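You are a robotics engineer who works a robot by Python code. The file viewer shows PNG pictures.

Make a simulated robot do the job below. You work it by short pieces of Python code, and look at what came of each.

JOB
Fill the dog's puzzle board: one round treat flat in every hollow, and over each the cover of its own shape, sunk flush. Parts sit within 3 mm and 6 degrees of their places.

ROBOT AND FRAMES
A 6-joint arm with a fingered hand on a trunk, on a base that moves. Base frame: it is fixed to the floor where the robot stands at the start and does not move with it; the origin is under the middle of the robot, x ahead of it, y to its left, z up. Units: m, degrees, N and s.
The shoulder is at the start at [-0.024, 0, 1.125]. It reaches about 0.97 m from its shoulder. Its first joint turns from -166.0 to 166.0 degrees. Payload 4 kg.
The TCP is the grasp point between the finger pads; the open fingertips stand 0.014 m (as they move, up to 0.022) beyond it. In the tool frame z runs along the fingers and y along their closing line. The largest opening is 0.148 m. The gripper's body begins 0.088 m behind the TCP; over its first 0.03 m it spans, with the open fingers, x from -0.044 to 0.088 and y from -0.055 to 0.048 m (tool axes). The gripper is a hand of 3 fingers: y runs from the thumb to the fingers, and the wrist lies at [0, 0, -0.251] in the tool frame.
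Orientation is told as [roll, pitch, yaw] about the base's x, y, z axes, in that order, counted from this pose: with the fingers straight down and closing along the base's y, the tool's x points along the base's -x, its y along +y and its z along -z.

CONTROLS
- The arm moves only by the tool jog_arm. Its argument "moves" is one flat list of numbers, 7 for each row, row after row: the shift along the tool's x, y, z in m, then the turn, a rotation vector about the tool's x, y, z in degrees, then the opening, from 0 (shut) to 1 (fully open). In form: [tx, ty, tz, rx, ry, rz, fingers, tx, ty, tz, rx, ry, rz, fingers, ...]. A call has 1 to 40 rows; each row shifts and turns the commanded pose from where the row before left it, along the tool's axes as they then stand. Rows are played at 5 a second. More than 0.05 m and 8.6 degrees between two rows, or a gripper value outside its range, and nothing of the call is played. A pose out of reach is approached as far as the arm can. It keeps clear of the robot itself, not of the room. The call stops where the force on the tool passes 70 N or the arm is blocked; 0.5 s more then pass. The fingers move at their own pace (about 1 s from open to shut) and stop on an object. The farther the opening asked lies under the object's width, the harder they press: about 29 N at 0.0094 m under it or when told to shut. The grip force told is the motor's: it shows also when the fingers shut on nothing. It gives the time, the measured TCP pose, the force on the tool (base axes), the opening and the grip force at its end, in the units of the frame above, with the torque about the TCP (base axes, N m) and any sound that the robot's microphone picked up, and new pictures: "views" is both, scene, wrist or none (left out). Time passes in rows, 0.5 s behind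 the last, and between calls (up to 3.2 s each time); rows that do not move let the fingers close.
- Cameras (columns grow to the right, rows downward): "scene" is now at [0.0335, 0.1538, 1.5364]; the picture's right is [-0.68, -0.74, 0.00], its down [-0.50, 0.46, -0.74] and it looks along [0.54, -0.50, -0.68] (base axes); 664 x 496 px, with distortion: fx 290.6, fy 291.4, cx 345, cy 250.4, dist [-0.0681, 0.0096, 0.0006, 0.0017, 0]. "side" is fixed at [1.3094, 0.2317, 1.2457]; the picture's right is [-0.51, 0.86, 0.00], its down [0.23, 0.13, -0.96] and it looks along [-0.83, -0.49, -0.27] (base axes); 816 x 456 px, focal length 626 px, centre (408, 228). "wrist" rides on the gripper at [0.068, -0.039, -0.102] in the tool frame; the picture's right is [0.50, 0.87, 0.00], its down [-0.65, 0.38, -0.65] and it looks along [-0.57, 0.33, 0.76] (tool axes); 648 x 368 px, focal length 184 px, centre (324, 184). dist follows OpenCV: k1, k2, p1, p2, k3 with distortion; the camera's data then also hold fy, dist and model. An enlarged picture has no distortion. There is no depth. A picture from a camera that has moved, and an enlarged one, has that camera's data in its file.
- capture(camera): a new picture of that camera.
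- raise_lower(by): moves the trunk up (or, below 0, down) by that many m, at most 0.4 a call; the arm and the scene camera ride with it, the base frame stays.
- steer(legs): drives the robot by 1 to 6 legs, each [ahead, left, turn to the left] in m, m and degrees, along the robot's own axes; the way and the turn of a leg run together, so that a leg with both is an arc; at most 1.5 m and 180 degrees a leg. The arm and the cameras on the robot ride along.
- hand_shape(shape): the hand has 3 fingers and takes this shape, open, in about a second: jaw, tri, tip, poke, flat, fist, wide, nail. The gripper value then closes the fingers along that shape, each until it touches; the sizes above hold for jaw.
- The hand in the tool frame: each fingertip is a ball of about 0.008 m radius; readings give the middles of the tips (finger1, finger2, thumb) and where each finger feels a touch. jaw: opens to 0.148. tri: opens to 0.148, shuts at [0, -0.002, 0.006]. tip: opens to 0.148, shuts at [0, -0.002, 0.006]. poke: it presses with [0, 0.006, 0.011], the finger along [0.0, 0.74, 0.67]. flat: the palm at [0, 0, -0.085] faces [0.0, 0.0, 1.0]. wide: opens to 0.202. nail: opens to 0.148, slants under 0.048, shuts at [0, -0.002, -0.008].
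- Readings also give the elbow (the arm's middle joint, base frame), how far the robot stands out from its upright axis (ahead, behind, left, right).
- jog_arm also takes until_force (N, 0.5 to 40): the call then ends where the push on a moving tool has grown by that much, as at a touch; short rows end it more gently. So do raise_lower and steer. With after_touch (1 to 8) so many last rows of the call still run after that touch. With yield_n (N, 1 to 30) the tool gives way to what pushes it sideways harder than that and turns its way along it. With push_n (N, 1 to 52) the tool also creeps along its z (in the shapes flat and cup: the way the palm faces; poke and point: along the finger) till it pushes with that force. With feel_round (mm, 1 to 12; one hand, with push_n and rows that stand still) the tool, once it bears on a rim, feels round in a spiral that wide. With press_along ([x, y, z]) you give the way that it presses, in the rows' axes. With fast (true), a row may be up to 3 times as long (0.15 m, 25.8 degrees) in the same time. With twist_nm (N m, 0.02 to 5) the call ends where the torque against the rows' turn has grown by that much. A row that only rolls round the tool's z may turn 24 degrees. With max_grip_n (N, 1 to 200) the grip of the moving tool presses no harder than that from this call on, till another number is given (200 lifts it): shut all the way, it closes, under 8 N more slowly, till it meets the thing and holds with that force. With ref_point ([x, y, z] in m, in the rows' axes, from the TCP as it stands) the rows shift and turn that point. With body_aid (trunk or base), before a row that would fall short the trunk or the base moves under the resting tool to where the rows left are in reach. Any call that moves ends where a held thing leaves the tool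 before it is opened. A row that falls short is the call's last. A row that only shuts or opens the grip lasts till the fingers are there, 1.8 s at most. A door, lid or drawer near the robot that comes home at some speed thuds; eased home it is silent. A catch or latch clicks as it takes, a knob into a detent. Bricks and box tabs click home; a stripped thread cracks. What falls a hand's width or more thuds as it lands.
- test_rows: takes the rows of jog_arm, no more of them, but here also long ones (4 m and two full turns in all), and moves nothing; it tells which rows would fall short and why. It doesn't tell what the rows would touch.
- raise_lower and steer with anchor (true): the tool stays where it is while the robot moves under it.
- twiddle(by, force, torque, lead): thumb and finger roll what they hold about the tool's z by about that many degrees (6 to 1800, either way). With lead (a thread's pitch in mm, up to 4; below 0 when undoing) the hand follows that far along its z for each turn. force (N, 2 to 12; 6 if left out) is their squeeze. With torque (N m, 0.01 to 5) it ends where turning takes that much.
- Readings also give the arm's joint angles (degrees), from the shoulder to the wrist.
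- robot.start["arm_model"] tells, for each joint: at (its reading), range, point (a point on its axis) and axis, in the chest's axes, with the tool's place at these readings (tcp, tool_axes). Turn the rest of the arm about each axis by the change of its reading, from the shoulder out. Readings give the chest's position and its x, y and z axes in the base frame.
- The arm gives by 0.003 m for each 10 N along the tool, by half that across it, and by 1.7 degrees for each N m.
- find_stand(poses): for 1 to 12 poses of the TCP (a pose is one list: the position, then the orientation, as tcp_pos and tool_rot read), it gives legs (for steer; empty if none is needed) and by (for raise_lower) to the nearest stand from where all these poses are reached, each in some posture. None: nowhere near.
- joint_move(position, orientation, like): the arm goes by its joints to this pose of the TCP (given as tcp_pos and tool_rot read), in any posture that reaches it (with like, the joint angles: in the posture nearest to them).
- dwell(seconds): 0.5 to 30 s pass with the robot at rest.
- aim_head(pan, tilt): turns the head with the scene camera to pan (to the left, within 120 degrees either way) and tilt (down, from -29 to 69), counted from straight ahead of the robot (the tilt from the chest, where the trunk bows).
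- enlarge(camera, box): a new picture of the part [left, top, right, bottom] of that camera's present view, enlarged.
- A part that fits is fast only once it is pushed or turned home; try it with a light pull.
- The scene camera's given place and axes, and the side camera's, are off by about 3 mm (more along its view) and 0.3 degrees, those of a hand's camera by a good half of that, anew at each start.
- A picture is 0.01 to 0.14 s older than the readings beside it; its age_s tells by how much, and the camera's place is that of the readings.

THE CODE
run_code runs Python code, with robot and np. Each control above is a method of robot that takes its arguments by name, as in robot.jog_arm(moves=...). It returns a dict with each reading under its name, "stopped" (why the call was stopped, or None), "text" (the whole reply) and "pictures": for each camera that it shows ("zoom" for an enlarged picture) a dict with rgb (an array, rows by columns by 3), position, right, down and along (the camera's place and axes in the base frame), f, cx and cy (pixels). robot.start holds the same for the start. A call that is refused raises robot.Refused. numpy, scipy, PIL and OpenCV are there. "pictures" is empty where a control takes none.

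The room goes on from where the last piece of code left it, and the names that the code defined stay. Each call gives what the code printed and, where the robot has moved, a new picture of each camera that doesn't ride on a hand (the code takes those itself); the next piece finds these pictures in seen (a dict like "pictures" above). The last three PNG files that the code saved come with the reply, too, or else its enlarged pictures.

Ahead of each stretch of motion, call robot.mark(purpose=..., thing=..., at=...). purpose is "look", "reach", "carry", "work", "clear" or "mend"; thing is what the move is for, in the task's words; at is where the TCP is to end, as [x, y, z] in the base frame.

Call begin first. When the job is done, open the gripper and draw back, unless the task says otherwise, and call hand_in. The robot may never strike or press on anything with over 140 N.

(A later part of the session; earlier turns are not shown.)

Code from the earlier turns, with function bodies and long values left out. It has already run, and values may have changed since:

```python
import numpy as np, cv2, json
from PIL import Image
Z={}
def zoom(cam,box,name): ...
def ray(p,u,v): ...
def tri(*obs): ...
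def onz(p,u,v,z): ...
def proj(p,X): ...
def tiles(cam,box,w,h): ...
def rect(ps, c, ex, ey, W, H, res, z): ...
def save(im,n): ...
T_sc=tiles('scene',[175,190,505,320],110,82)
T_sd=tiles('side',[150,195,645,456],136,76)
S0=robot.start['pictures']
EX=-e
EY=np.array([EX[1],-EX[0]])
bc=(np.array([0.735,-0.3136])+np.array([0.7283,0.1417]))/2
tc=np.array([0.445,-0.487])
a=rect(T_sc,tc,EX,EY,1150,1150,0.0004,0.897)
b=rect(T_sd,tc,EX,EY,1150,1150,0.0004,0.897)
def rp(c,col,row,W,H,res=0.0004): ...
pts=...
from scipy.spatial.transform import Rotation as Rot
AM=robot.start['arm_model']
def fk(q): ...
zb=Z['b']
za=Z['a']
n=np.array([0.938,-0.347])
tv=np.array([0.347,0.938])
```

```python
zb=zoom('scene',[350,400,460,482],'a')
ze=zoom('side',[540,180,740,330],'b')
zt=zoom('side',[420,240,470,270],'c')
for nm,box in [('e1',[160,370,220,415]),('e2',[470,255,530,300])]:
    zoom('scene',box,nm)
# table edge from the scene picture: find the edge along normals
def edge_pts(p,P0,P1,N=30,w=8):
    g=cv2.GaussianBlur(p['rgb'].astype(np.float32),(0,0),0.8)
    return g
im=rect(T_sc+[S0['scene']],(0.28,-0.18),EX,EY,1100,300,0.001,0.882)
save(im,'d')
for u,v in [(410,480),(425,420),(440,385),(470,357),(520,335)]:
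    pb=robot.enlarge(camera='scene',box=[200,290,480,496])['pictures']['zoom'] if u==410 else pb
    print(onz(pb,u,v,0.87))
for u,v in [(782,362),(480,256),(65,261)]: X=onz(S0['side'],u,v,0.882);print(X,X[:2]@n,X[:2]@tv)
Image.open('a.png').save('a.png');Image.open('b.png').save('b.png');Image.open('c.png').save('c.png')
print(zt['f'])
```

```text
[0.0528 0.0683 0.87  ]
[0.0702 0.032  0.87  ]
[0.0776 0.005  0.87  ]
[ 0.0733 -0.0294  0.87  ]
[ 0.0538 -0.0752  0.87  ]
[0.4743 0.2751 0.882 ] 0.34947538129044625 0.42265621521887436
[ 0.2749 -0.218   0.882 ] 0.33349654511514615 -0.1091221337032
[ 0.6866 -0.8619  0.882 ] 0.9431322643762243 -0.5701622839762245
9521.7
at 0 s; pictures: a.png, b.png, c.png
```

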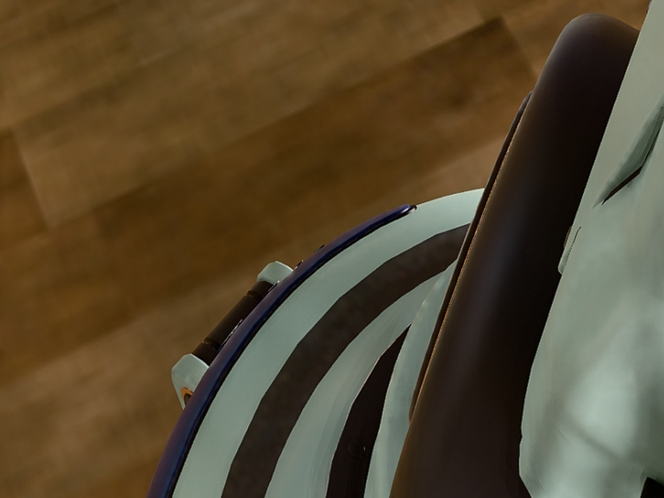

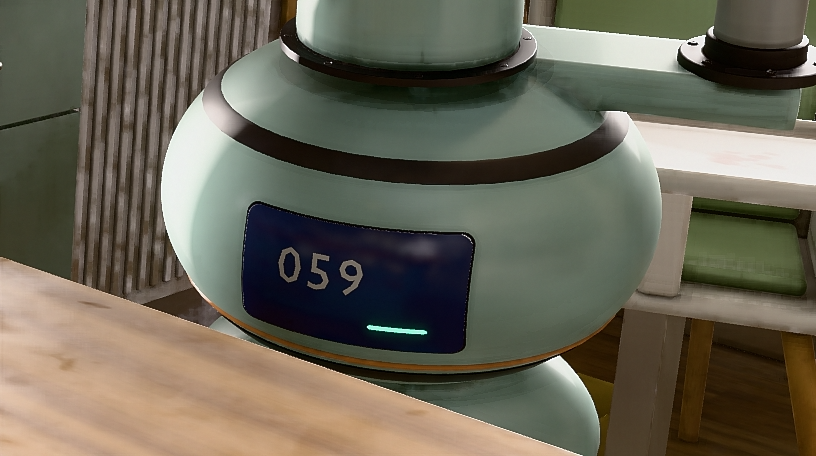

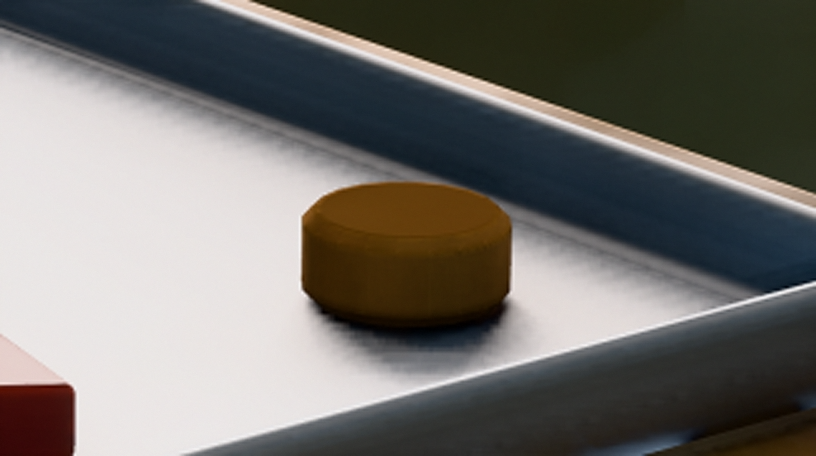

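```python
from scipy.optimize import least_squares
treat0={'t1':(1025,165),'t2':(1053,297),'t3':(483,514),'t4':(270,652),'t5':(379,777),'t6':(145,1027),'t7':(872,700),'t8':(900,869),'t9':(1079,951),'t10':(1037,1059)}
TR={k:rp(tc,*v,1150,1150) for k,v in treat0.items()}
cov0={'rect':(186,250),'pent':(512,270),'trap':(789,200),'circ':(189,502),'squa':(626,473),'tria':(940,532),'kite':(605,759),'rhom':(170,829),'elli':(564,978),'hexa':(874,1020)}
CV={k:rp(tc,*v,1150,1150) for k,v in cov0.items()}
names=[['rect','pent','elli','tria','circ'],['rhom','trap','squa','kite','hexa']]
HL={names[j][i]:rp(bc,160+208.7*i,(153-1.5*i)+222*j,1150,520) for j in range(2) for i in range(5)}
R0=np.array([[-1,0,0],[0,1,0],[0,0,-1.]])
def Rrpy(rpy): return Rot.from_euler('xyz',rpy,degrees=True).as_matrix()@R0
def Ryaw(y): return Rrpy([0,0,y])
CH0=np.array(robot.start['chest position']);CA0=np.array(robot.start['chest axes']).T
def ik(stand,X,yaw,q0=None):
    Rz=Rot.from_euler('z',stand[2],degrees=True).as_matrix()
    C=Rz@CH0+np.array([stand[0],stand[1],0]);A=Rz@CA0
    Xc=A.T@(np.array(X)-C);Rc=A.T@Ryaw(yaw)
    az=np.degrees(np.arctan2(Xc[1],Xc[0]))
    if q0 is None: q0=[-az,30,80,0,70,(-90+az-(yaw-stand[2])+180)%360-180]
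    def f(q):
        t,R,_=fk([q[0],q[1],0,*q[2:]]);return np.r_[t-Xc,0.2*Rot.from_matrix(R@Rc.T).as_rotvec()]
    s=least_squares(f,q0);return s.x,np.linalg.norm(s.fun)
def stand(u,v): 
    p=u*n+v*tv;return (p[0],p[1],-20.3)
SR=stand(0.15,-0.25);SM=stand(0.20,0.0);print(SR,SM)
for nm,S,items in [('R',SR,[('t1',TR['t1']),('t2',TR['t2']),('t6',TR['t6'])]+[('h'+k,HL[k]) for k in ('circ','hexa','kite')]),('M',SM,list(TR.items())+list(CV.items())+[('h'+k,v) for k,v in HL.items()])]:
    for k,v in items:
        q,e=ik(S,[v[0],v[1],0.905],-110);q2,e2=ik(S,[v[0],v[1],0.98],-110)
        print(nm,k,v,np.round(q,0),round(e,4),np.round(q2[2]),round(e2,4))
```

```text
(np.float64(0.05395), np.float64(-0.28654999999999997), -20.3) (np.float64(0.1876), np.float64(-0.0694), -20.3)
R t1 [ 0.5283 -0.7158] [ 21.  52.  60.   3.  62. -23.] 0.0 56.0 0.0
R t2 [ 0.4752 -0.7061] [ 24.  44.  75.   4.  54. -26.] 0.0 73.0 0.0
R t6 [ 0.3431 -0.2592] [-24.  12. 141.  -9.  21.  32.] 0.0 138.0 0.0
R hcirc [ 0.7097 -0.2585] [-22.  55.  53.  -3.  65.  23.] 0.0 49.0 0.0
R hhexa [ 0.6275 -0.2247] [-26.  42.  81.  -4.  51.  28.] 0.0 78.0 0.0
R hkite [ 0.6587 -0.1473] [-32.  48.  68.  -5.  58.  35.] 0.0 65.0 0.0
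M t1 [ 0.5283 -0.7158] [ 41.  76.  12.   5.  83. -42.] 0.0159 12.0 0.0203
M t2 [ 0.4752 -0.7061] [ 45.  68.  28.   5.  78. -46.] 0.0 15.0 0.0
M t3 [ 0.4816 -0.4622] [ 32.  31. 102.   6.  40. -37.] 0.0 100.0 0.0
M t4 [ 0.4629 -0.3624] [ 26.  22. 120.   6.  31. -31.] 0.0 118.0 0.0
M t5 [ 0.4001 -0.3838] [ 34.  20. 125.   9.  29. -42.] 0.0 123.0 0.0
M t6 [ 0.3431 -0.2592] [ 29.   8. 149.  13.  17. -41.] 0.0 146.0 0.0
M t7 [ 0.3536 -0.5779] [ 50.  38.  93.   8.  45. -56.] 0.0 91.0 0.0
M t8 [ 0.2868 -0.5626] [ 57.  34. 101.  10.  41. -64.] 0.0 99.0 0.0
M t9 [ 0.2293 -0.6163] [ 64.  40.  91.   9.  46. -70.] 0.0 88.0 0.0
M t10 [ 0.1957 -0.5844] [ 67.  36.  99.  10.  42. -75.] 0.0 97.0 0.0
M rect [ 0.6244 -0.3925] [ 16.  37.  89.   3.  47. -18.] 0.0 87.0 0.0
M pent [ 0.5674 -0.51  ] [ 28.  42.  79.   5.  52. -31.] 0.0 77.0 0.0
M trap [ 0.5512 -0.6232] [ 36.  57.  51.   5.  66. -38.] 0.0 47.0 0.0
M circ [ 0.5307 -0.3553] [ 19.  26. 111.   4.  35. -23.] 0.0 109.0 0.0
M squa [ 0.475  -0.5214] [ 36.  37.  92.   6.  45. -41.] 0.0 90.0 0.0
M tria [ 0.4054 -0.6286] [ 47.  46.  75.   7.  54. -51.] 0.0 73.0 0.0
M kite [ 0.3724 -0.4701] [ 44.  27. 113.   9.  35. -51.] 0.0 111.0 0.0
M rhom [ 0.4126 -0.2985] [ 24.  15. 135.   8.  23. -31.] 0.0 133.0 0.0
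M elli [ 0.2976 -0.4217] [ 50.  20. 128.  13.  28. -62.] 0.0 125.0 0.0
M hexa [ 0.2349 -0.53  ] [ 62.  30. 110.  11.  36. -71.] 0.0 108.0 0.0
M hrect [0.8343 0.0513] [-30.  55.  53.  -4.  65.  31.] 0.0 49.0 0.0
M hpent [ 0.8032 -0.0261] [-24.  48.  68.  -4.  57.  25.] 0.0 65.0 0.0
M helli [ 0.772  -0.1036] [-16.  43.  78.  -3.  52.  18.] 0.0 75.0 0.0
M htria [ 0.7408 -0.181 ] [-9. 40. 83. -1. 49.  9.] 0.0 81.0 0.0
M hcirc [ 0.7097 -0.2585] [-0. 38. 86. -0. 48.  0.] 0.0 83.0 0.0
M hrhom [0.7522 0.0851] [-35.  43.  79.  -5.  52.  38.] 0.0 76.0 0.0
M htrap [0.721  0.0076] [-28.  37.  91.  -5.  46.  31.] 0.0 88.0 0.0
M hsqua [ 0.6898 -0.0698] [-20.  32.  99.  -4.  42.  22.] 0.0 97.0 0.0
M hkite [ 0.6587 -0.1473] [-10.  29. 104.  -2.  39.  12.] 0.0 102.0 0.0
M hhexa [ 0.6275 -0.2247] [ -1.  28. 107.  -0.  38.   1.] 0.0 104.0 0.0
at 0 s; pictures: none, as the robot has not moved
```

```python
LOG=[]
def drive_to(S,r):
    x,y,h=r['robot x, y, heading'];th=np.radians(S[2]-h)
    D=Rot.from_euler('z',-h,degrees=True).as_matrix()[:2,:2]@np.array([S[0]-x,S[1]-y])
    if abs(th)>1e-3:
        V=np.array([[np.sin(th),-(1-np.cos(th))],[1-np.cos(th),np.sin(th)]])/th;D=np.linalg.solve(V,D)
    return [float(D[0]),float(D[1]),float(np.degrees(th))]
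leg=drive_to(SR,robot.start);print(leg)
robot.mark(purpose='reach',thing='treat at the far right of the tray',at=[0.024,-0.631,1.155])
r=robot.steer(legs=[leg]);print(r['text']);LOG.append(r)
x,y,h=r['robot x, y, heading'];print(np.array([x,y])@n,np.array([x,y])@tv)
```

```text
[0.1056771410651055, -0.271747753978722, -20.1]
t: 3.1
tcp_pos: [0.0276, -0.6298, 1.1544]
tool_rot: [0.0, 0.0, -19.9]
wrist_force: [-0.3, -0.4, 0.6]
wrist_torque: [0.01, -0.01, -0.03]
opening: 0.1478
finger_force: 0.0
shape: jaw
fingertips: [[0.071, 0.0415, 0.0063], [-0.0713, 0.0409, 0.0057], [-0.0003, -0.0818, 0.0067]]
joint angles: [77.0, -5.1, 0.0, 115.2, 8.0, 68.3, -169.9]
elbow: [0.0787, -0.2952, 1.4985]
trunk travel left (down, up): [-0.275, 0.042]
robot x, y, heading: [0.056, -0.2877, -20.0]
stands out: [0.26, 0.278, 0.361, 0.424]
chest position: [0.0063, -0.2664, 1.1295]
chest axes: [[0.9319, -0.3377, -0.1322], [0.3407, 0.9402, -0.0003], [0.1244, -0.0447, 0.9912]]
head pan, tilt: [-42.5, 42.6]
0.1523599 -0.2504306
at 3 s; pictures: scene, side
```

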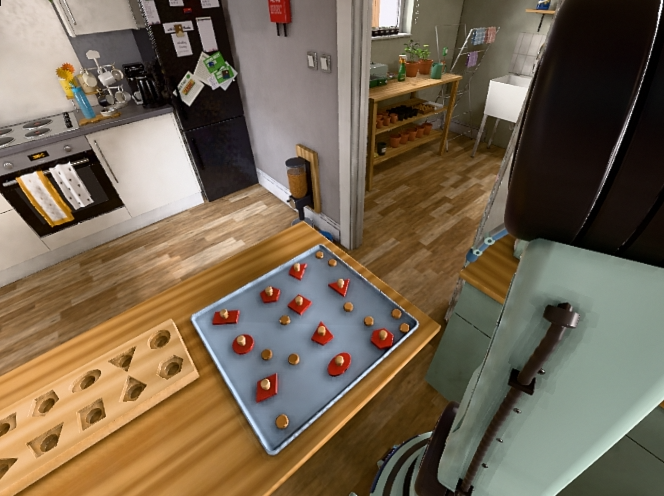

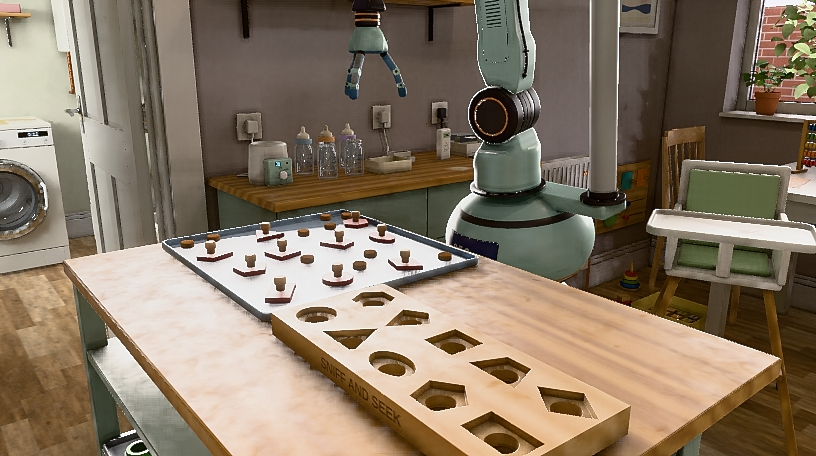

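```python
T_sc2=tiles('scene',[185,240,425,460],110,82)+tiles('scene',[0,315,205,490],110,82)
robot.mark(purpose='look',thing='puzzle board and tray',at=r['tcp_pos'])
r=robot.aim_head(pan=-12,tilt=54);print(r['text']);LOG.append(r)
p=r['pictures']['scene'];print({a:b for a,b in p.items() if a!='rgb'})
```

```text
t: 4.5
tcp_pos: [0.0287, -0.6315, 1.1539]
tool_rot: [0.0, 0.0, -19.9]
wrist_force: [-0.9, 0.0, -0.1]
wrist_torque: [-0.01, -0.01, 0.0]
opening: 0.1478
finger_force: 0.0
shape: jaw
fingertips: [[0.071, 0.0415, 0.0063], [-0.0713, 0.0409, 0.0057], [-0.0003, -0.0818, 0.0067]]
joint angles: [77.0, -5.1, 0.0, 115.2, 8.0, 68.3, -169.9]
elbow: [0.0787, -0.2952, 1.4985]
trunk travel left (down, up): [-0.275, 0.042]
robot x, y, heading: [0.056, -0.288, -20.0]
stands out: [0.26, 0.278, 0.347, 0.424]
chest position: [0.0049, -0.267, 1.1299]
chest axes: [[0.9319, -0.3378, -0.1322], [0.3408, 0.9401, 0.0], [0.1243, -0.0451, 0.9912]]
head pan, tilt: [-11.9, 54.0]
{'position': array([ 0.1641, -0.1179,  1.5209]), 'right': array([-0.528 , -0.8492,  0.    ]), 'down': array([-0.6869,  0.4271, -0.5881]), 'along': array([ 0.4994, -0.3105, -0.8088]), 'f': 290.6, 'cx': 345.0, 'cy': 250.4, 'fy': 291.4, 'dist': array([-0.0681,  0.0096,  0.0006,  0.0017,  0.    ]), 'model': 'radial', 'age_s': 0.039}
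at 4 s; pictures: scene, side, 080_zoom.png, 081_zoom.png, 082_zoom.png
```

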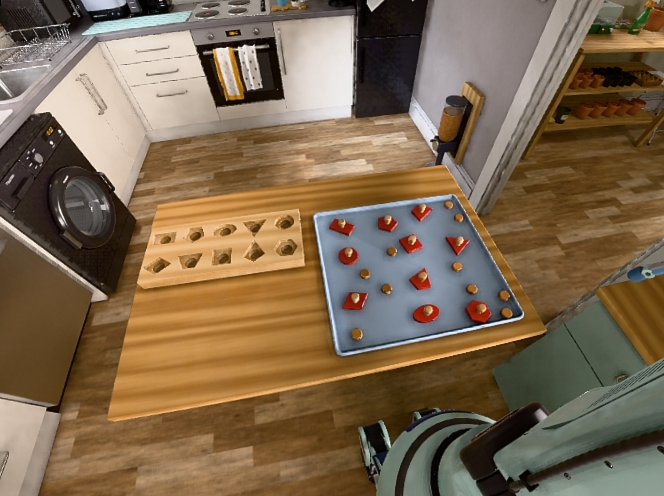

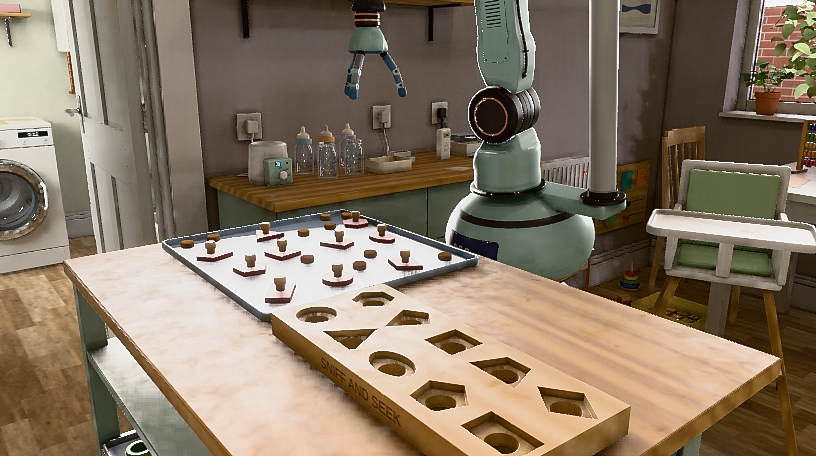

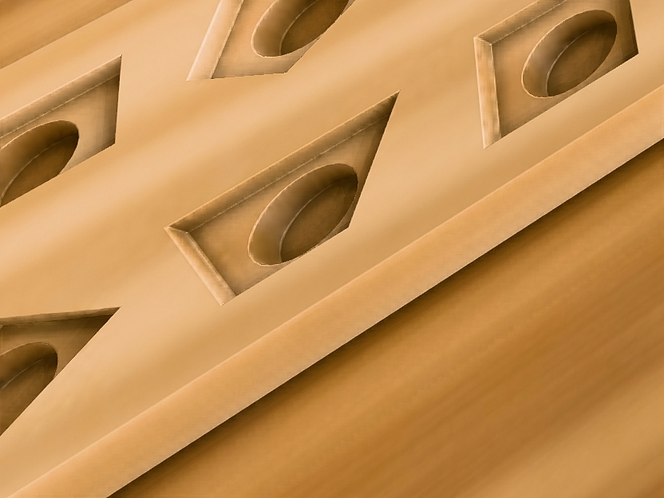

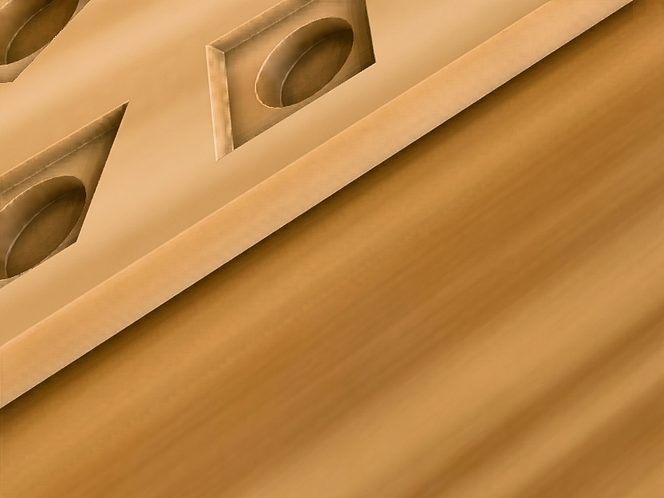

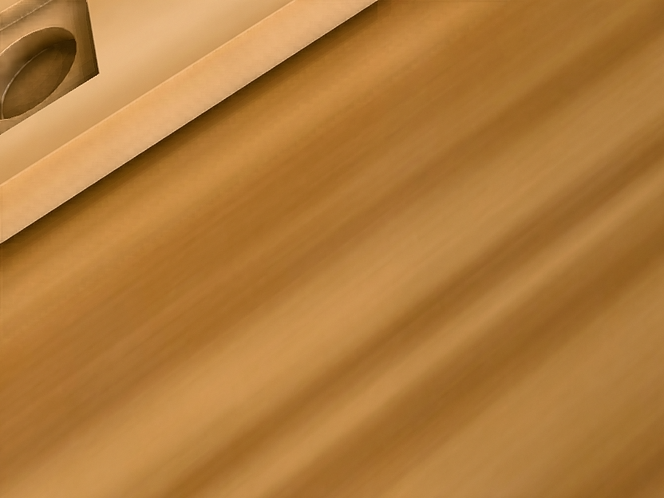

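```python
T_sc3=tiles('scene',[135,200,310,295],110,82)+tiles('scene',[305,190,530,360],110,82)
a=rect(T_sc3,bc,EX,EY,1150,520,0.0004,0.915);b=rect(T_sc2,bc,EX,EY,1150,520,0.0004,0.915)
save(np.vstack([a,b]),'a')
a=rect(T_sc3,tc,EX,EY,1150,1150,0.0004,0.897);save(a,'b')
```

```text
at 4 s; pictures: a.png, b.png
```

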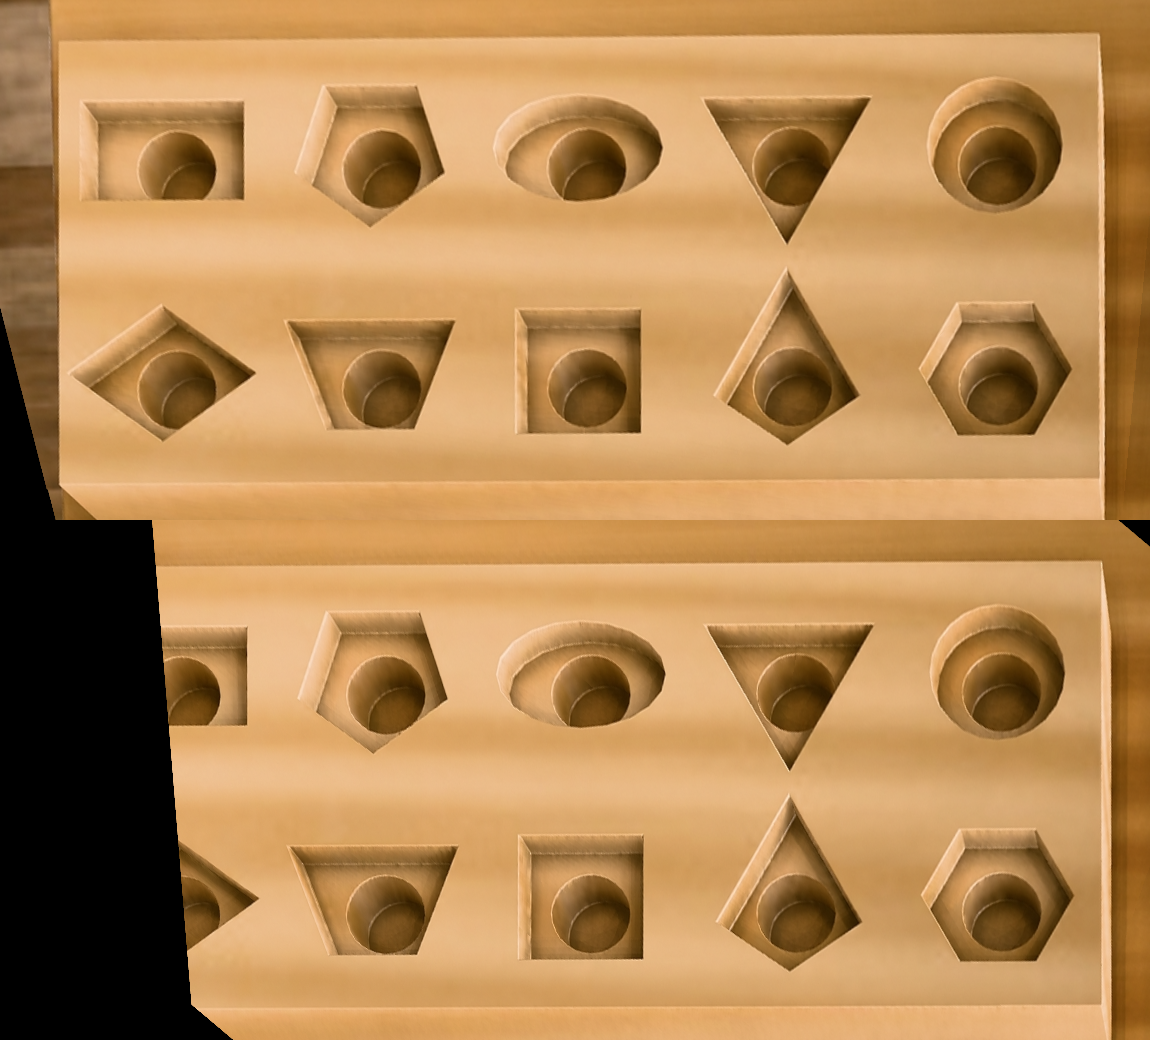

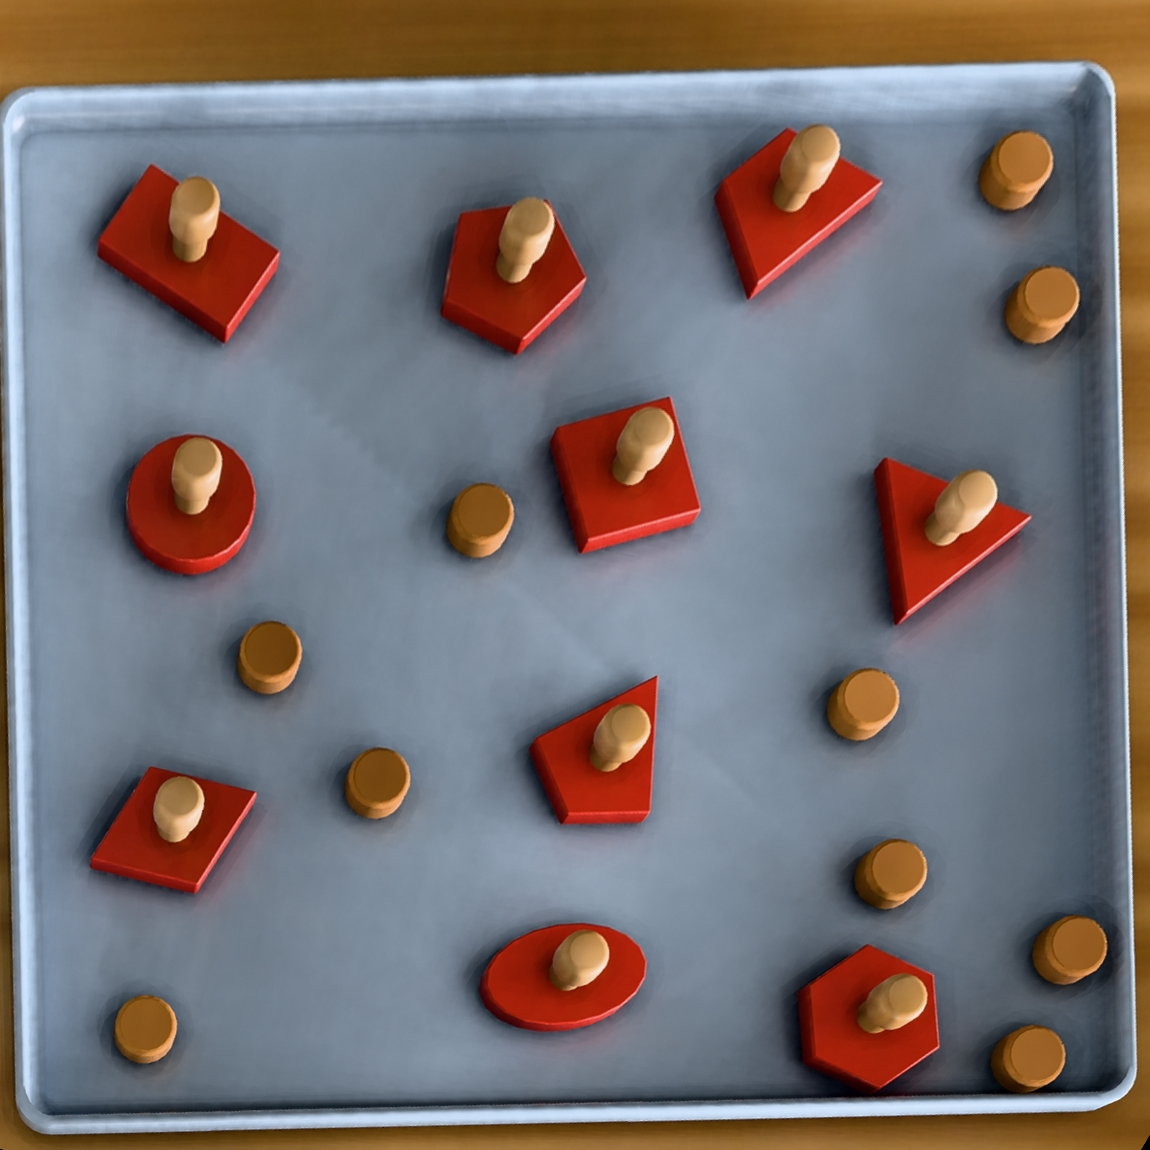

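```python
from scipy.ndimage import map_coordinates
def edge_search(im,P,N,w,sig=1.0,mode='abs',tl=2):
    # P points (col,row; pixel-centre coords), N unit normals. returns offset, strength
    g=cv2.GaussianBlur(im.astype(np.float32),(0,0),sig)
    if g.ndim==2: g=g[...,None]
    s=np.arange(-w,w+.01,0.25);T=np.stack([-N[:,1],N[:,0]],1)
    prof=0
    for k in range(-tl,tl+1):
        Q=P[:,None,:]+s[None,:,None]*N[:,None,:]+k*T[:,None,:]
        prof=prof+np.stack([map_coordinates(g[...,c],[Q[...,1],Q[...,0]],order=1,mode='nearest') for c in range(g.shape[2])],-1)
    prof/=2*tl+1
    d=(prof[:,4:]-prof[:,:-4]);ss=s[2:-2]
    if mode=='abs': e=np.linalg.norm(d,axis=-1)
    elif mode=='up': e=d.mean(-1)
    else: e=-d.mean(-1)
    i=e.argmax(1);off=[]
    for j,k in enumerate(i):
        lo,hi=max(k-3,0),min(k+4,len(ss));ww=np.clip(e[j,lo:hi]-0.6*e[j,k],0,None)+1e-9;off.append((ww*ss[lo:hi]).sum()/ww.sum())
    return np.array(off),e.max(1),(i>0)&(i<len(ss)-1)
def fit_poly(im,V,w=3,mode='abs'):
    V=np.array(V,float)
    for it in range(2):
        L=[]
        for a,b in zip(V,np.roll(V,-1,0)):
            t=(b-a)/np.linalg.norm(b-a);nn=np.array([t[1],-t[0]])
            s=np.linspace(.12,.88,30);P=a+s[:,None]*(b-a)
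            o,e,ok=edge_search(im,P,np.tile(nn,(30,1)),w,mode=mode)
            x=least_squares(lambda x:(x[0]+x[1]*s-o)*np.minimum(e/np.median(e),1),[0,0],loss='cauchy',f_scale=0.3).x
            A=a+x[0]*nn;B=b+(x[0]+x[1])*nn;L.append(np.cross([*A,1],[*B,1]))
        V=np.array([np.cross(L[i-1],L[i]) for i in range(len(L))]);V=V[:,:2]/V[:,2:]
    return V
imB=rect(T_sc3,bc,EX,EY,1150,520,0.0004,0.915)
V0={'board':[(59,41),(1099,33),(1101,478),(60,485)],'rect':[(80,101),(243,100),(243,199),(80,200)],'pent':[(325,85),(416,85),(444,173),(370,226),(295,174)],'tria':[(704,98),(872,96),(787,244)],
'rhom':[(162,304),(256,372),(163,441),(68,374)],'trap':[(285,320),(455,319),(415,429),(327,429)],'squa':[(515,308),(640,308),(641,433),(515,433)],'kite':[(787,267),(859,395),(787,444),(713,396)],'hexa':[(957,302),(1033,302),(1071,368),(1034,434),(957,435),(919,369)]}
VF={k:fit_poly(imB,v) for k,v in V0.items()}
B=VF['board'];c0=B.mean(0);ex=(B[1]-B[0]+B[2]-B[3]);ex/=np.linalg.norm(ex);ey=np.array([ex[1],-ex[0]])
def cen(V):
    x,y=V.T;x1,y1=np.roll(V,-1,0).T;c=x*y1-x1*y;return np.array([((x+x1)*c).sum(),((y+y1)*c).sum()])/(3*c.sum())
for k,V in VF.items():
    W=np.stack([(V-c0)@ex,(V-c0)@ey],1)*0.4;c=cen(W);print(k,np.round(c,2),np.round(W-c,1).tolist())
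imT=rect(T_sc3,tc,EX,EY,1150,1150,0.0004,0.897)
print(np.degrees(np.arctan2(ex[1],ex[0])))
```

```text
board [ 0.27 -0.02] [[-208.9, 88.4], [209.1, 89.1], [208.6, -89.1], [-209.8, -88.4]]
rect [-167.75   44.17] [[-32.9, 19.6], [33.0, 19.6], [32.9, -19.6], [-32.9, -19.6]]
pent [-84.67  44.37] [[-19.0, 25.0], [19.1, 24.9], [30.1, -9.6], [0.2, -31.2], [-30.2, -9.2]]
tria [82.32 44.05] [[-33.5, 19.5], [33.6, 19.3], [-0.1, -38.8]]
rhom [-168.28  -44.52] [[-0.4, 27.4], [38.0, -0.4], [0.3, -27.4], [-38.0, 0.4]]
trap [-84.61 -43.68] [[-33.8, 19.4], [33.8, 19.2], [17.3, -23.8], [-17.1, -24.2]]
squa [ -1.85 -45.19] [[-25.1, 24.8], [25.4, 24.5], [25.2, -24.6], [-25.3, -24.7]]
kite [ 81.62 -44.56] [[-0.0, 40.9], [29.3, -10.8], [0.3, -30.4], [-29.3, -10.2]]
hexa [165.27 -45.14] [[-16.1, 26.0], [15.7, 25.9], [30.6, 0.0], [15.3, -26.4], [-15.0, -26.3], [-30.6, 0.9]]
-0.35255004337987345
at 4 s; pictures: none, as the robot has not moved
```

```python
treat1={'t1':(1024,161),'t2':(1051,293),'t3':(483,511),'t4':(271,648),'t5':(380,774),'t6':(146,1024),'t7':(871,696),'t8':(897,866),'t9':(1076,946),'t10':(1034,1054)}
TR={k:rp(tc,*v,1150,1150) for k,v in treat1.items()}
cur=r
def pose(r): return np.array(r['tcp_pos'],float),Rrpy(r['tool_rot'])
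def rows_from(P,Rs,G,p0,R0_):
    out=[];p,R=p0,R0_
    for p1,R1,g in zip(P,Rs,G):
        out+=[*(R.T@(p1-p)),*Rot.from_matrix(R.T@R1).as_rotvec(degrees=True),float(np.clip(g,0,1))];p,R=p1,R1
    return [float(x) for x in out]
def ease(N,a=0.25):
    t=np.linspace(0,1,400);v=np.minimum(1,np.minimum(t,1-t)/a);v=np.sin(v*np.pi/2)**1.0
    s=np.r_[0,np.cumsum((v[1:]+v[:-1])/2)];s/=s[-1];return np.interp(np.arange(1,N+1)/N,t,s)
def arc(p0,R0_,p1,yaw1,g0,g1,up=0.0,zc=None,via=None,vmax=0.046,yaw0=None,gwin=(0.15,0.8),twin=(0.08,0.97),Rend=None):
    # straight up by `up`, then a rounded arc (control height zc) down to p1
    p1=np.array(p1,float);a=p0+[0,0,up]
    if zc is None: zc=max(a[2],p1[2])+0.02
    c1=np.array([a[0],a[1],max(zc,a[2])]);c2=np.array([p1[0],p1[1],max(zc,p1[2])])
    if via is not None: c1,c2=via
    t=np.linspace(0,1,300)[:,None]
    C=(1-t)**3*a+3*(1-t)**2*t*c1+3*(1-t)*t*t*c2+t**3*p1
    if up>0: C=np.vstack([p0+np.linspace(0,1,20)[:-1,None]*[0,0,up],C])
    L=np.r_[0,np.cumsum(np.linalg.norm(np.diff(C,axis=0),axis=1))]
    if yaw0 is None: yaw0=Rot.from_matrix(R0_@R0.T).as_euler('xyz',degrees=True)[2]
    while yaw0>75: yaw0-=360
    Rt0=Rot.from_matrix(Ryaw(yaw0).T@R0_).as_rotvec()
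    Rt1=np.zeros(3) if Rend is None else Rot.from_matrix(Ryaw(yaw1).T@Rend).as_rotvec()
    s0=max(twin[0],up/L[-1])
    for N in range(2,41):
        s=ease(N);P=np.stack([np.interp(s*L[-1],L,C[:,i]) for i in range(3)],1)
        w=np.clip((s-s0)/(twin[1]-s0),0,1);Y=yaw0+(yaw1-yaw0)*w
        if np.linalg.norm(np.diff(np.vstack([p0,P]),axis=0),axis=1).max()<=vmax and np.abs(np.diff(np.r_[yaw0,Y])).max()<=8.2 and (up==0 or np.linalg.norm(P[0]-p0)<0.012): break
    Rs=[Ryaw(y)@Rot.from_rotvec(Rt0*(1-k)+Rt1*k).as_matrix() for y,k in zip(Y,w)]
    G=g0+(g1-g0)*np.clip((s-gwin[0])/(gwin[1]-gwin[0]),0,1)
    return P,Rs,G
def brief(r):
    print({k:r[k] for k in ('t','stopped','tcp_pos','tool_rot','wrist_force','opening','finger_force')},'tips',r['fingertips'],'q',r['joint angles'],'chest',r['chest position'])
    known={'stopped','text','t','tcp_pos','tool_rot','wrist_force','wrist_torque','opening','finger_force','shape','fingertips','joint angles','elbow','trunk travel left (down, up)','robot x, y, heading','stands out','chest position','chest axes','head pan, tilt','pictures'}
    ex={k:v for k,v in r.items() if k not in known}
    if ex: print('   extra',ex)
def play(P,Rs,G,start=None,**kw):
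    global cur
    p0,R0_=pose(cur) if start is None else start
    r=robot.jog_arm(moves=rows_from(P,Rs,G,p0,R0_),**kw);cur=r;LOG.append(r);brief(r)
    print('   err mm',np.round((np.array(r['tcp_pos'])-P[-1])*1000,1),'rows',len(P))
    return r
OP=lambda w:w/0.148
p0,Rr=pose(cur);tgt=np.r_[TR['t2'],0.950]
P,Rs,G=arc(p0,Rr,tgt,-81,1,OP(0.036),via=(p0+[0.2,0.02,0],tgt+[-0.02,0,0.13]))
print(robot.test_rows(moves=rows_from(P,Rs,G,p0,Rr))['text'])
robot.mark(purpose='reach',thing='treat',at=[*TR['t2'],0.906])
r=play(P,Rs,G)
w=robot.capture(camera='wrist')['pictures']['wrist'];save(w['rgb'],'a')
q=proj(w,np.r_[TR['t2'],0.897]);print(q)
zoom('wrist',[int(q[0]-108),int(q[1]-61),int(q[0]+108),int(q[1]+61)],'b')
```

```text
every row is in reach
fingertips at the last pose, as now bent (base frame): [[0.506, -0.628, 0.946], [0.528, -0.768, 0.946], [0.396, -0.718, 0.946]]
{'t': 7.8, 'stopped': None, 'tcp_pos': [0.4762, -0.7066, 0.9522], 'tool_rot': [0.2, 0.0, -80.9], 'wrist_force': [-0.1, 0.6, -0.5], 'opening': 0.0356, 'finger_force': 0.2} tips [[0.0208, 0.0125, 0.0049], [-0.0208, 0.0134, 0.0047], [-0.0001, -0.0266, 0.006]] q [24.7, 40.5, 0.0, 74.2, 3.8, 58.3, -55.5] chest [0.0049, -0.267, 1.1299]
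   extra {"joints allow a turn about the tool's z of": [220.0, -110.0]}
   err mm [-0.8 -0.6  2.2] rows 15
[323.2928 137.5793]
at 8 s; pictures: scene, side, a.png, b.png
```

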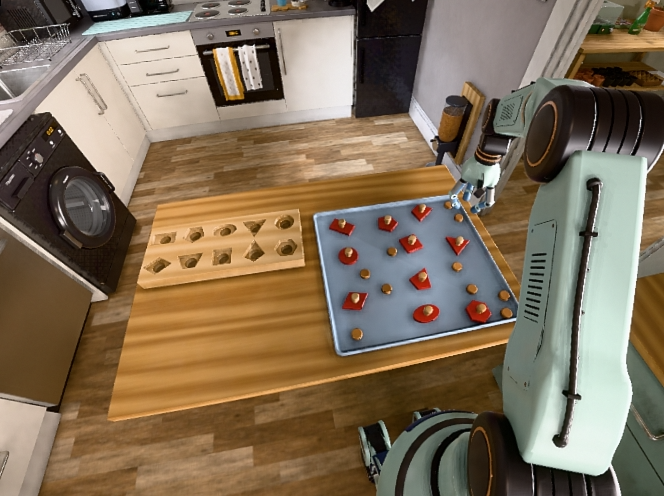

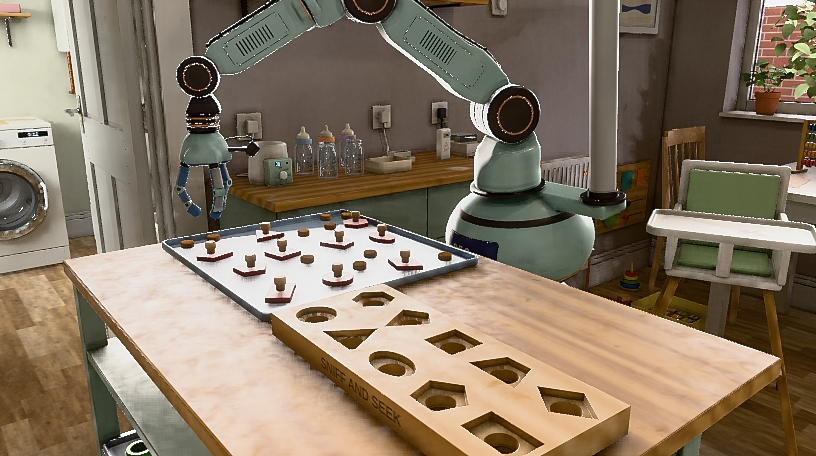

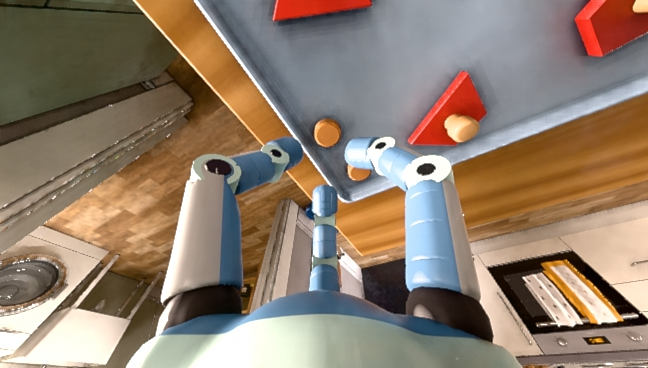

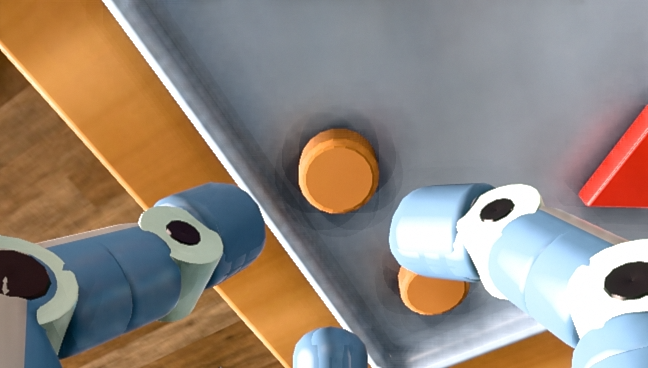

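```python
from scipy.spatial import ConvexHull
WT=np.array([0.068,-0.039,-0.102])
def wz(X,half=54,cam='wrist',base=None):
    if base is None: base=robot.capture(camera=cam)['pictures'][cam]
    H,W=base['rgb'].shape[:2];q=proj(base,X);hh=int(round(half*H/W))
    l=int(np.clip(q[0]-half,0,W-2*half));t=int(np.clip(q[1]-hh,0,H-2*hh))
    return robot.enlarge(camera=cam,box=[l,t,l+2*half,t+2*hh])['pictures']['zoom']
def treat_pts(d=0.025,h=0.011,c=0.0015):
    a=np.linspace(0,2*np.pi,48,endpoint=False);C=np.stack([np.cos(a),np.sin(a)],1)
    return np.vstack([np.c_[C*rr,np.full(48,z)] for rr,z in [(d/2-c,0),(d/2,-c),(d/2,-h+c),(d/2-c,-h)]])
def hull2(q): return q[ConvexHull(q).vertices]
def hsamp(Hh,step=4):
    A=Hh;B=np.roll(Hh,-1,0);l=np.linalg.norm(B-A,axis=1);L=np.r_[0,np.cumsum(l)]
    s=np.arange(step/2,L[-1],step);i=np.searchsorted(L,s)-1;t=(B-A)/l[:,None]
    return A[i]+t[i]*(s-L[i])[:,None],np.stack([t[i,1],-t[i,0]],1)
def hdist(Hh,Q):
    t=np.roll(Hh,-1,0)-Hh;t/=np.linalg.norm(t,axis=1)[:,None];nn=np.stack([t[:,1],-t[:,0]],1)
    return (Q@nn.T-(Hh*nn).sum(1)).max(1)
def chan(p,kind):
    I=p['rgb'].astype(np.float32)+8
    if kind=='treat': return np.clip((I[...,0]-I[...,2])/(I[...,0]+I[...,2]),-0.05,0.45)*400
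    if kind=='red': return np.clip((I[...,0]-I[...,1])/(I[...,0]+I[...,1]),0.0,0.6)*300
def samp(im,Q): return map_coordinates(im,[Q[:,1]-.5,Q[:,0]-.5],order=1,mode='nearest')
def sil_obs(p,X,kind,w):
    if 'ch'+kind not in p: p['ch'+kind]=chan(p,kind)
    g=p['ch'+kind];Pp,N=hsamp(hull2(proj(p,X)),3)
    o,e,ok=edge_search(g,Pp-.5,N,w,mode='down',tl=1);Q=Pp+o[:,None]*N
    H,W=g.shape;ok&=(Q[:,0]>4)&(Q[:,0]<W-4)&(Q[:,1]>4)&(Q[:,1]<H-4)&(e>10)
    ok&=(samp(g,Q-3*N)>110)&(samp(g,Q+4*N)<(70 if kind=='treat' else 105))
    # sub-pixel position from the RGB edge
    o2,e2,ok2=edge_search(p['rgb'],Q-.5,N,2.5,tl=1);Q=Q+np.where(ok2&(e2>8),o2,0)[:,None]*N
    return Q[ok]
def fit_sil(ps,model,x0,kind,ws=(25,8,4),prior=None):
    x=np.array(x0,float)
    if isinstance(ps,dict): ps=[ps]
    for w in ws:
        Qs=[sil_obs(p,model(x),kind,w) for p in ps]
        def f(x):
            X=model(x);r_=[hdist(hull2(proj(p,X)),Q) for p,Q in zip(ps,Qs)]
            if prior is not None: r_.append(prior(x))
            return np.concatenate(r_)
        s=least_squares(f,x,loss='cauchy',f_scale=max(0.7,w/8),x_scale=1e-3,diff_step=None);x=s.x
    return x,Qs,s
def draw(p,Xs=(),Qs=(),lines=()):
    im=p['rgb'].copy()
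    for X in Xs: cv2.polylines(im,[((hull2(proj(p,X))-.5)*16).astype(np.int32)],True,(0,255,0),1,cv2.LINE_AA,4)
    for X in lines: cv2.polylines(im,[((proj(p,X)-.5)*16).astype(np.int32)],True,(0,255,255),1,cv2.LINE_AA,4)
    for Q in Qs:
        for q in Q: im[int(q[1]),int(q[0])]=(255,0,255)
    return im
TP=treat_pts()
w=robot.capture(camera='wrist')['pictures']['wrist']
X0=onz(Z['b'],339,176,0.897);z1=wz(X0,base=w)
x,Qs,s=fit_sil(z1,lambda x:TP+[x[0],x[1],0.897],X0[:2],'treat');print(x,TR['t2'],np.std(s.fun),len(s.fun))
x3,Qs,s=fit_sil(z1,lambda x:TP+x,[*x,0.897],'treat',ws=(4,));print(x3,np.std(s.fun))
save(draw(z1,[TP+x3],Qs),'a')
print({a:b for a,b in w.items() if a!='rgb'},'tcp now',w['position']-pose(cur)[1]@WT)
zs=zoom('side',[140,180,276,256],'b')
for t in cur['fingertips']: print(proj(zs,pose(cur)[0]+pose(cur)[1]@np.array(t)))
print(proj(zs,[*x,0.897]),proj(zs,x3))
```

```text
[ 0.4792 -0.7022] [ 0.477 -0.706] 1.133282591258172 150
[ 0.4801 -0.7029  0.8942] 0.6151665093413542
{'position': array([ 0.4277, -0.6452,  1.0528]), 'right': array([0.7755, 0.6314, 0.0032]), 'down': array([ 0.4761, -0.5879,  0.654 ]), 'along': array([ 0.4148, -0.5056, -0.7565]), 'f': 183.8, 'cx': 324.0, 'cy': 184.0, 'age_s': 0.026} tcp now [ 0.4773 -0.7061  0.9509]
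[449.6428 211.083 ]
[342.6435 199.694 ]
[473.2931 182.1766]
[437.1524 348.4452] [434.2262 356.8495]
at 8 s; pictures: a.png, b.png
```

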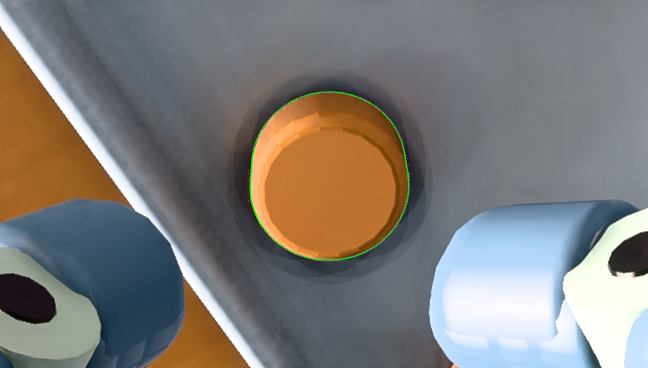

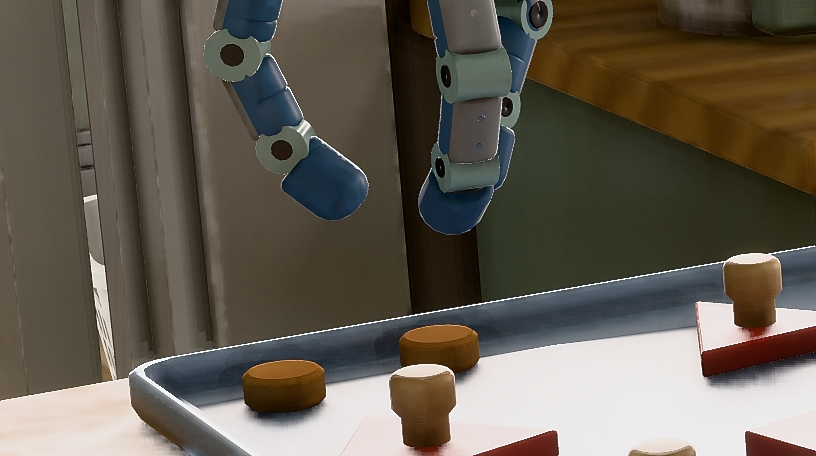

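```python
zb=zoom('wrist',[215,76,431,198],'b')
wdir=np.array([np.cos(np.radians(-111)),np.sin(np.radians(-111))])
for z in (0.8865,0.8985):
    im=rect([zb],x,wdir,np.array([wdir[1],-wdir[0]]),600,500,0.0002,z)
    for k in range(0,36,5):
        cv2.line(im,(300+k*5,0),(300+k*5,12),(255,0,0),1)
    if z<0.89: a=im
save(np.hstack([a,im]),'a')
prof=im[60:160].mean(0);print([(round((i-299.5)*0.2,1),*np.round(prof[i]).astype(int).tolist()) for i in range(370,470,3)])
zoom('side',[150,225,230,270],'c')
for nm,T in (('sc1',T_sc),('sc2',T_sc2),('sc3',T_sc3)):
    xs,Qs,s=fit_sil([max(T,key=lambda p:-np.linalg.norm(proj(p,[*x,0.897])-[332,249]))],lambda x:TP+[x[0],x[1],0.897],TR['t2'],'treat',ws=(8,4));print(nm,xs)
```

```text
[(14.1, 77, 83, 90), (14.7, 73, 79, 86), (15.3, 74, 80, 87), (15.9, 75, 81, 87), (16.5, 73, 78, 84), (17.1, 74, 79, 85), (17.7, 74, 78, 84), (18.3, 77, 81, 88), (18.9, 85, 87, 94), (19.5, 88, 90, 96), (20.1, 88, 88, 95), (20.7, 97, 97, 103), (21.3, 109, 110, 116), (21.9, 118, 119, 126), (22.5, 125, 127, 135), (23.1, 128, 133, 140), (23.7, 126, 133, 141), (24.3, 132, 140, 149), (24.9, 211, 220, 230), (25.5, 250, 255, 255), (26.1, 255, 255, 254), (26.7, 235, 225, 215), (27.3, 151, 104, 62), (27.9, 165, 105, 45), (28.5, 170, 109, 44), (29.1, 171, 109, 42), (29.7, 173, 110, 41), (30.3, 174, 111, 40), (30.9, 176, 112, 40), (31.5, 178, 114, 41), (32.1, 180, 115, 43), (32.7, 183, 117, 44), (33.3, 184, 118, 44), (33.9, 186, 120, 46)]
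sc1 [ 0.4758 -0.7061]
sc2 [ 0.4735 -0.7043]
sc3 [ 0.4768 -0.706 ]
at 8 s; pictures: b.png, a.png, c.png
```

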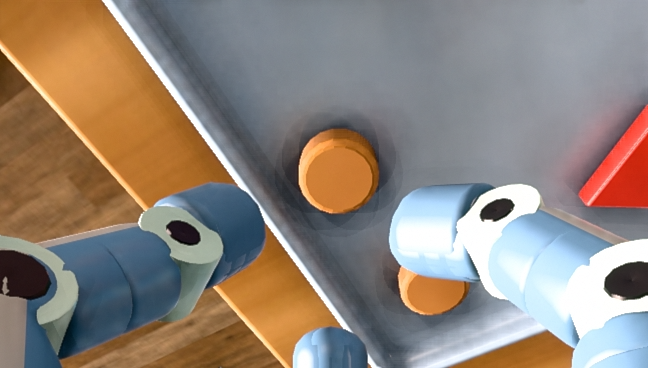

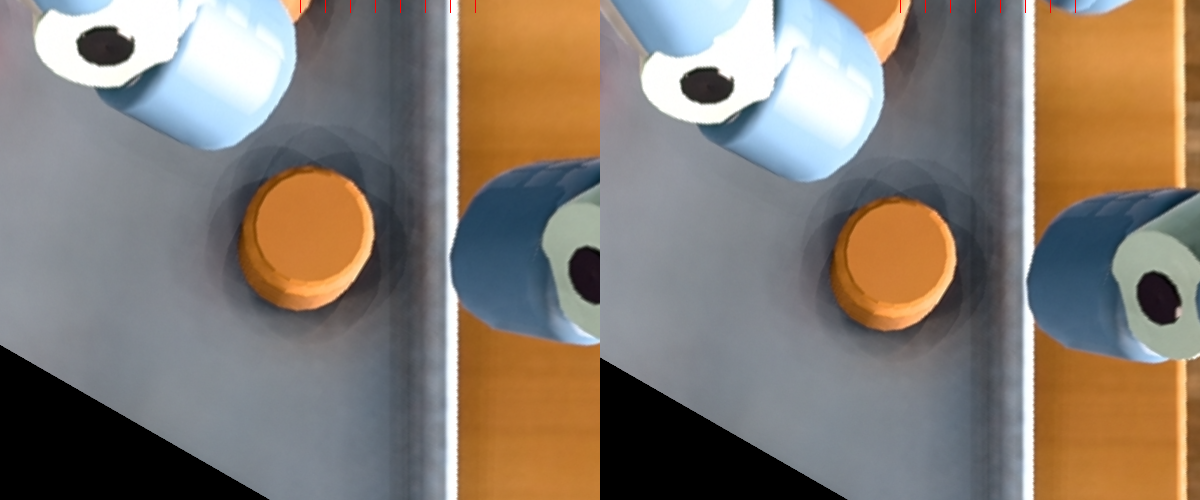

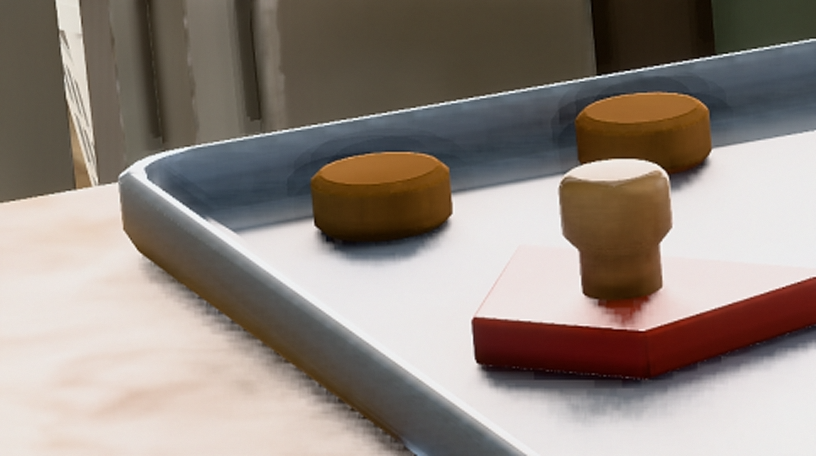

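```python
c=robot.capture(camera='wrist');print(c['text']);print(c.keys())
AM_w=robot.start['pictures']['wrist']
# camera axes in the tool frame (nominal)
al=np.array([-0.068,0.039,0.102]);
Rt=Rrpy(robot.start['tool_rot'])
print('cam in tool',Rt.T@(AM_w['position']-robot.start['tcp_pos']),Rt.T@AM_w['right'],Rt.T@AM_w['down'],Rt.T@AM_w['along'])
w=c['pictures']['wrist']
if 'tcp_pos' in c:
    p_,Rt=pose(c);print('cam in tool',Rt.T@(w['position']-p_),Rt.T@w['right'],Rt.T@w['down'],Rt.T@w['along'])
```

```text
taken
dict_keys(['stopped', 'text', 'taken', 'pictures'])
cam in tool [ 0.0684 -0.039  -0.1027] [0.5015 0.8652 0.002 ] [-0.6536  0.3803 -0.6543] [-0.567   0.3268  0.7562]
at 8 s; pictures: none, as the robot has not moved
```

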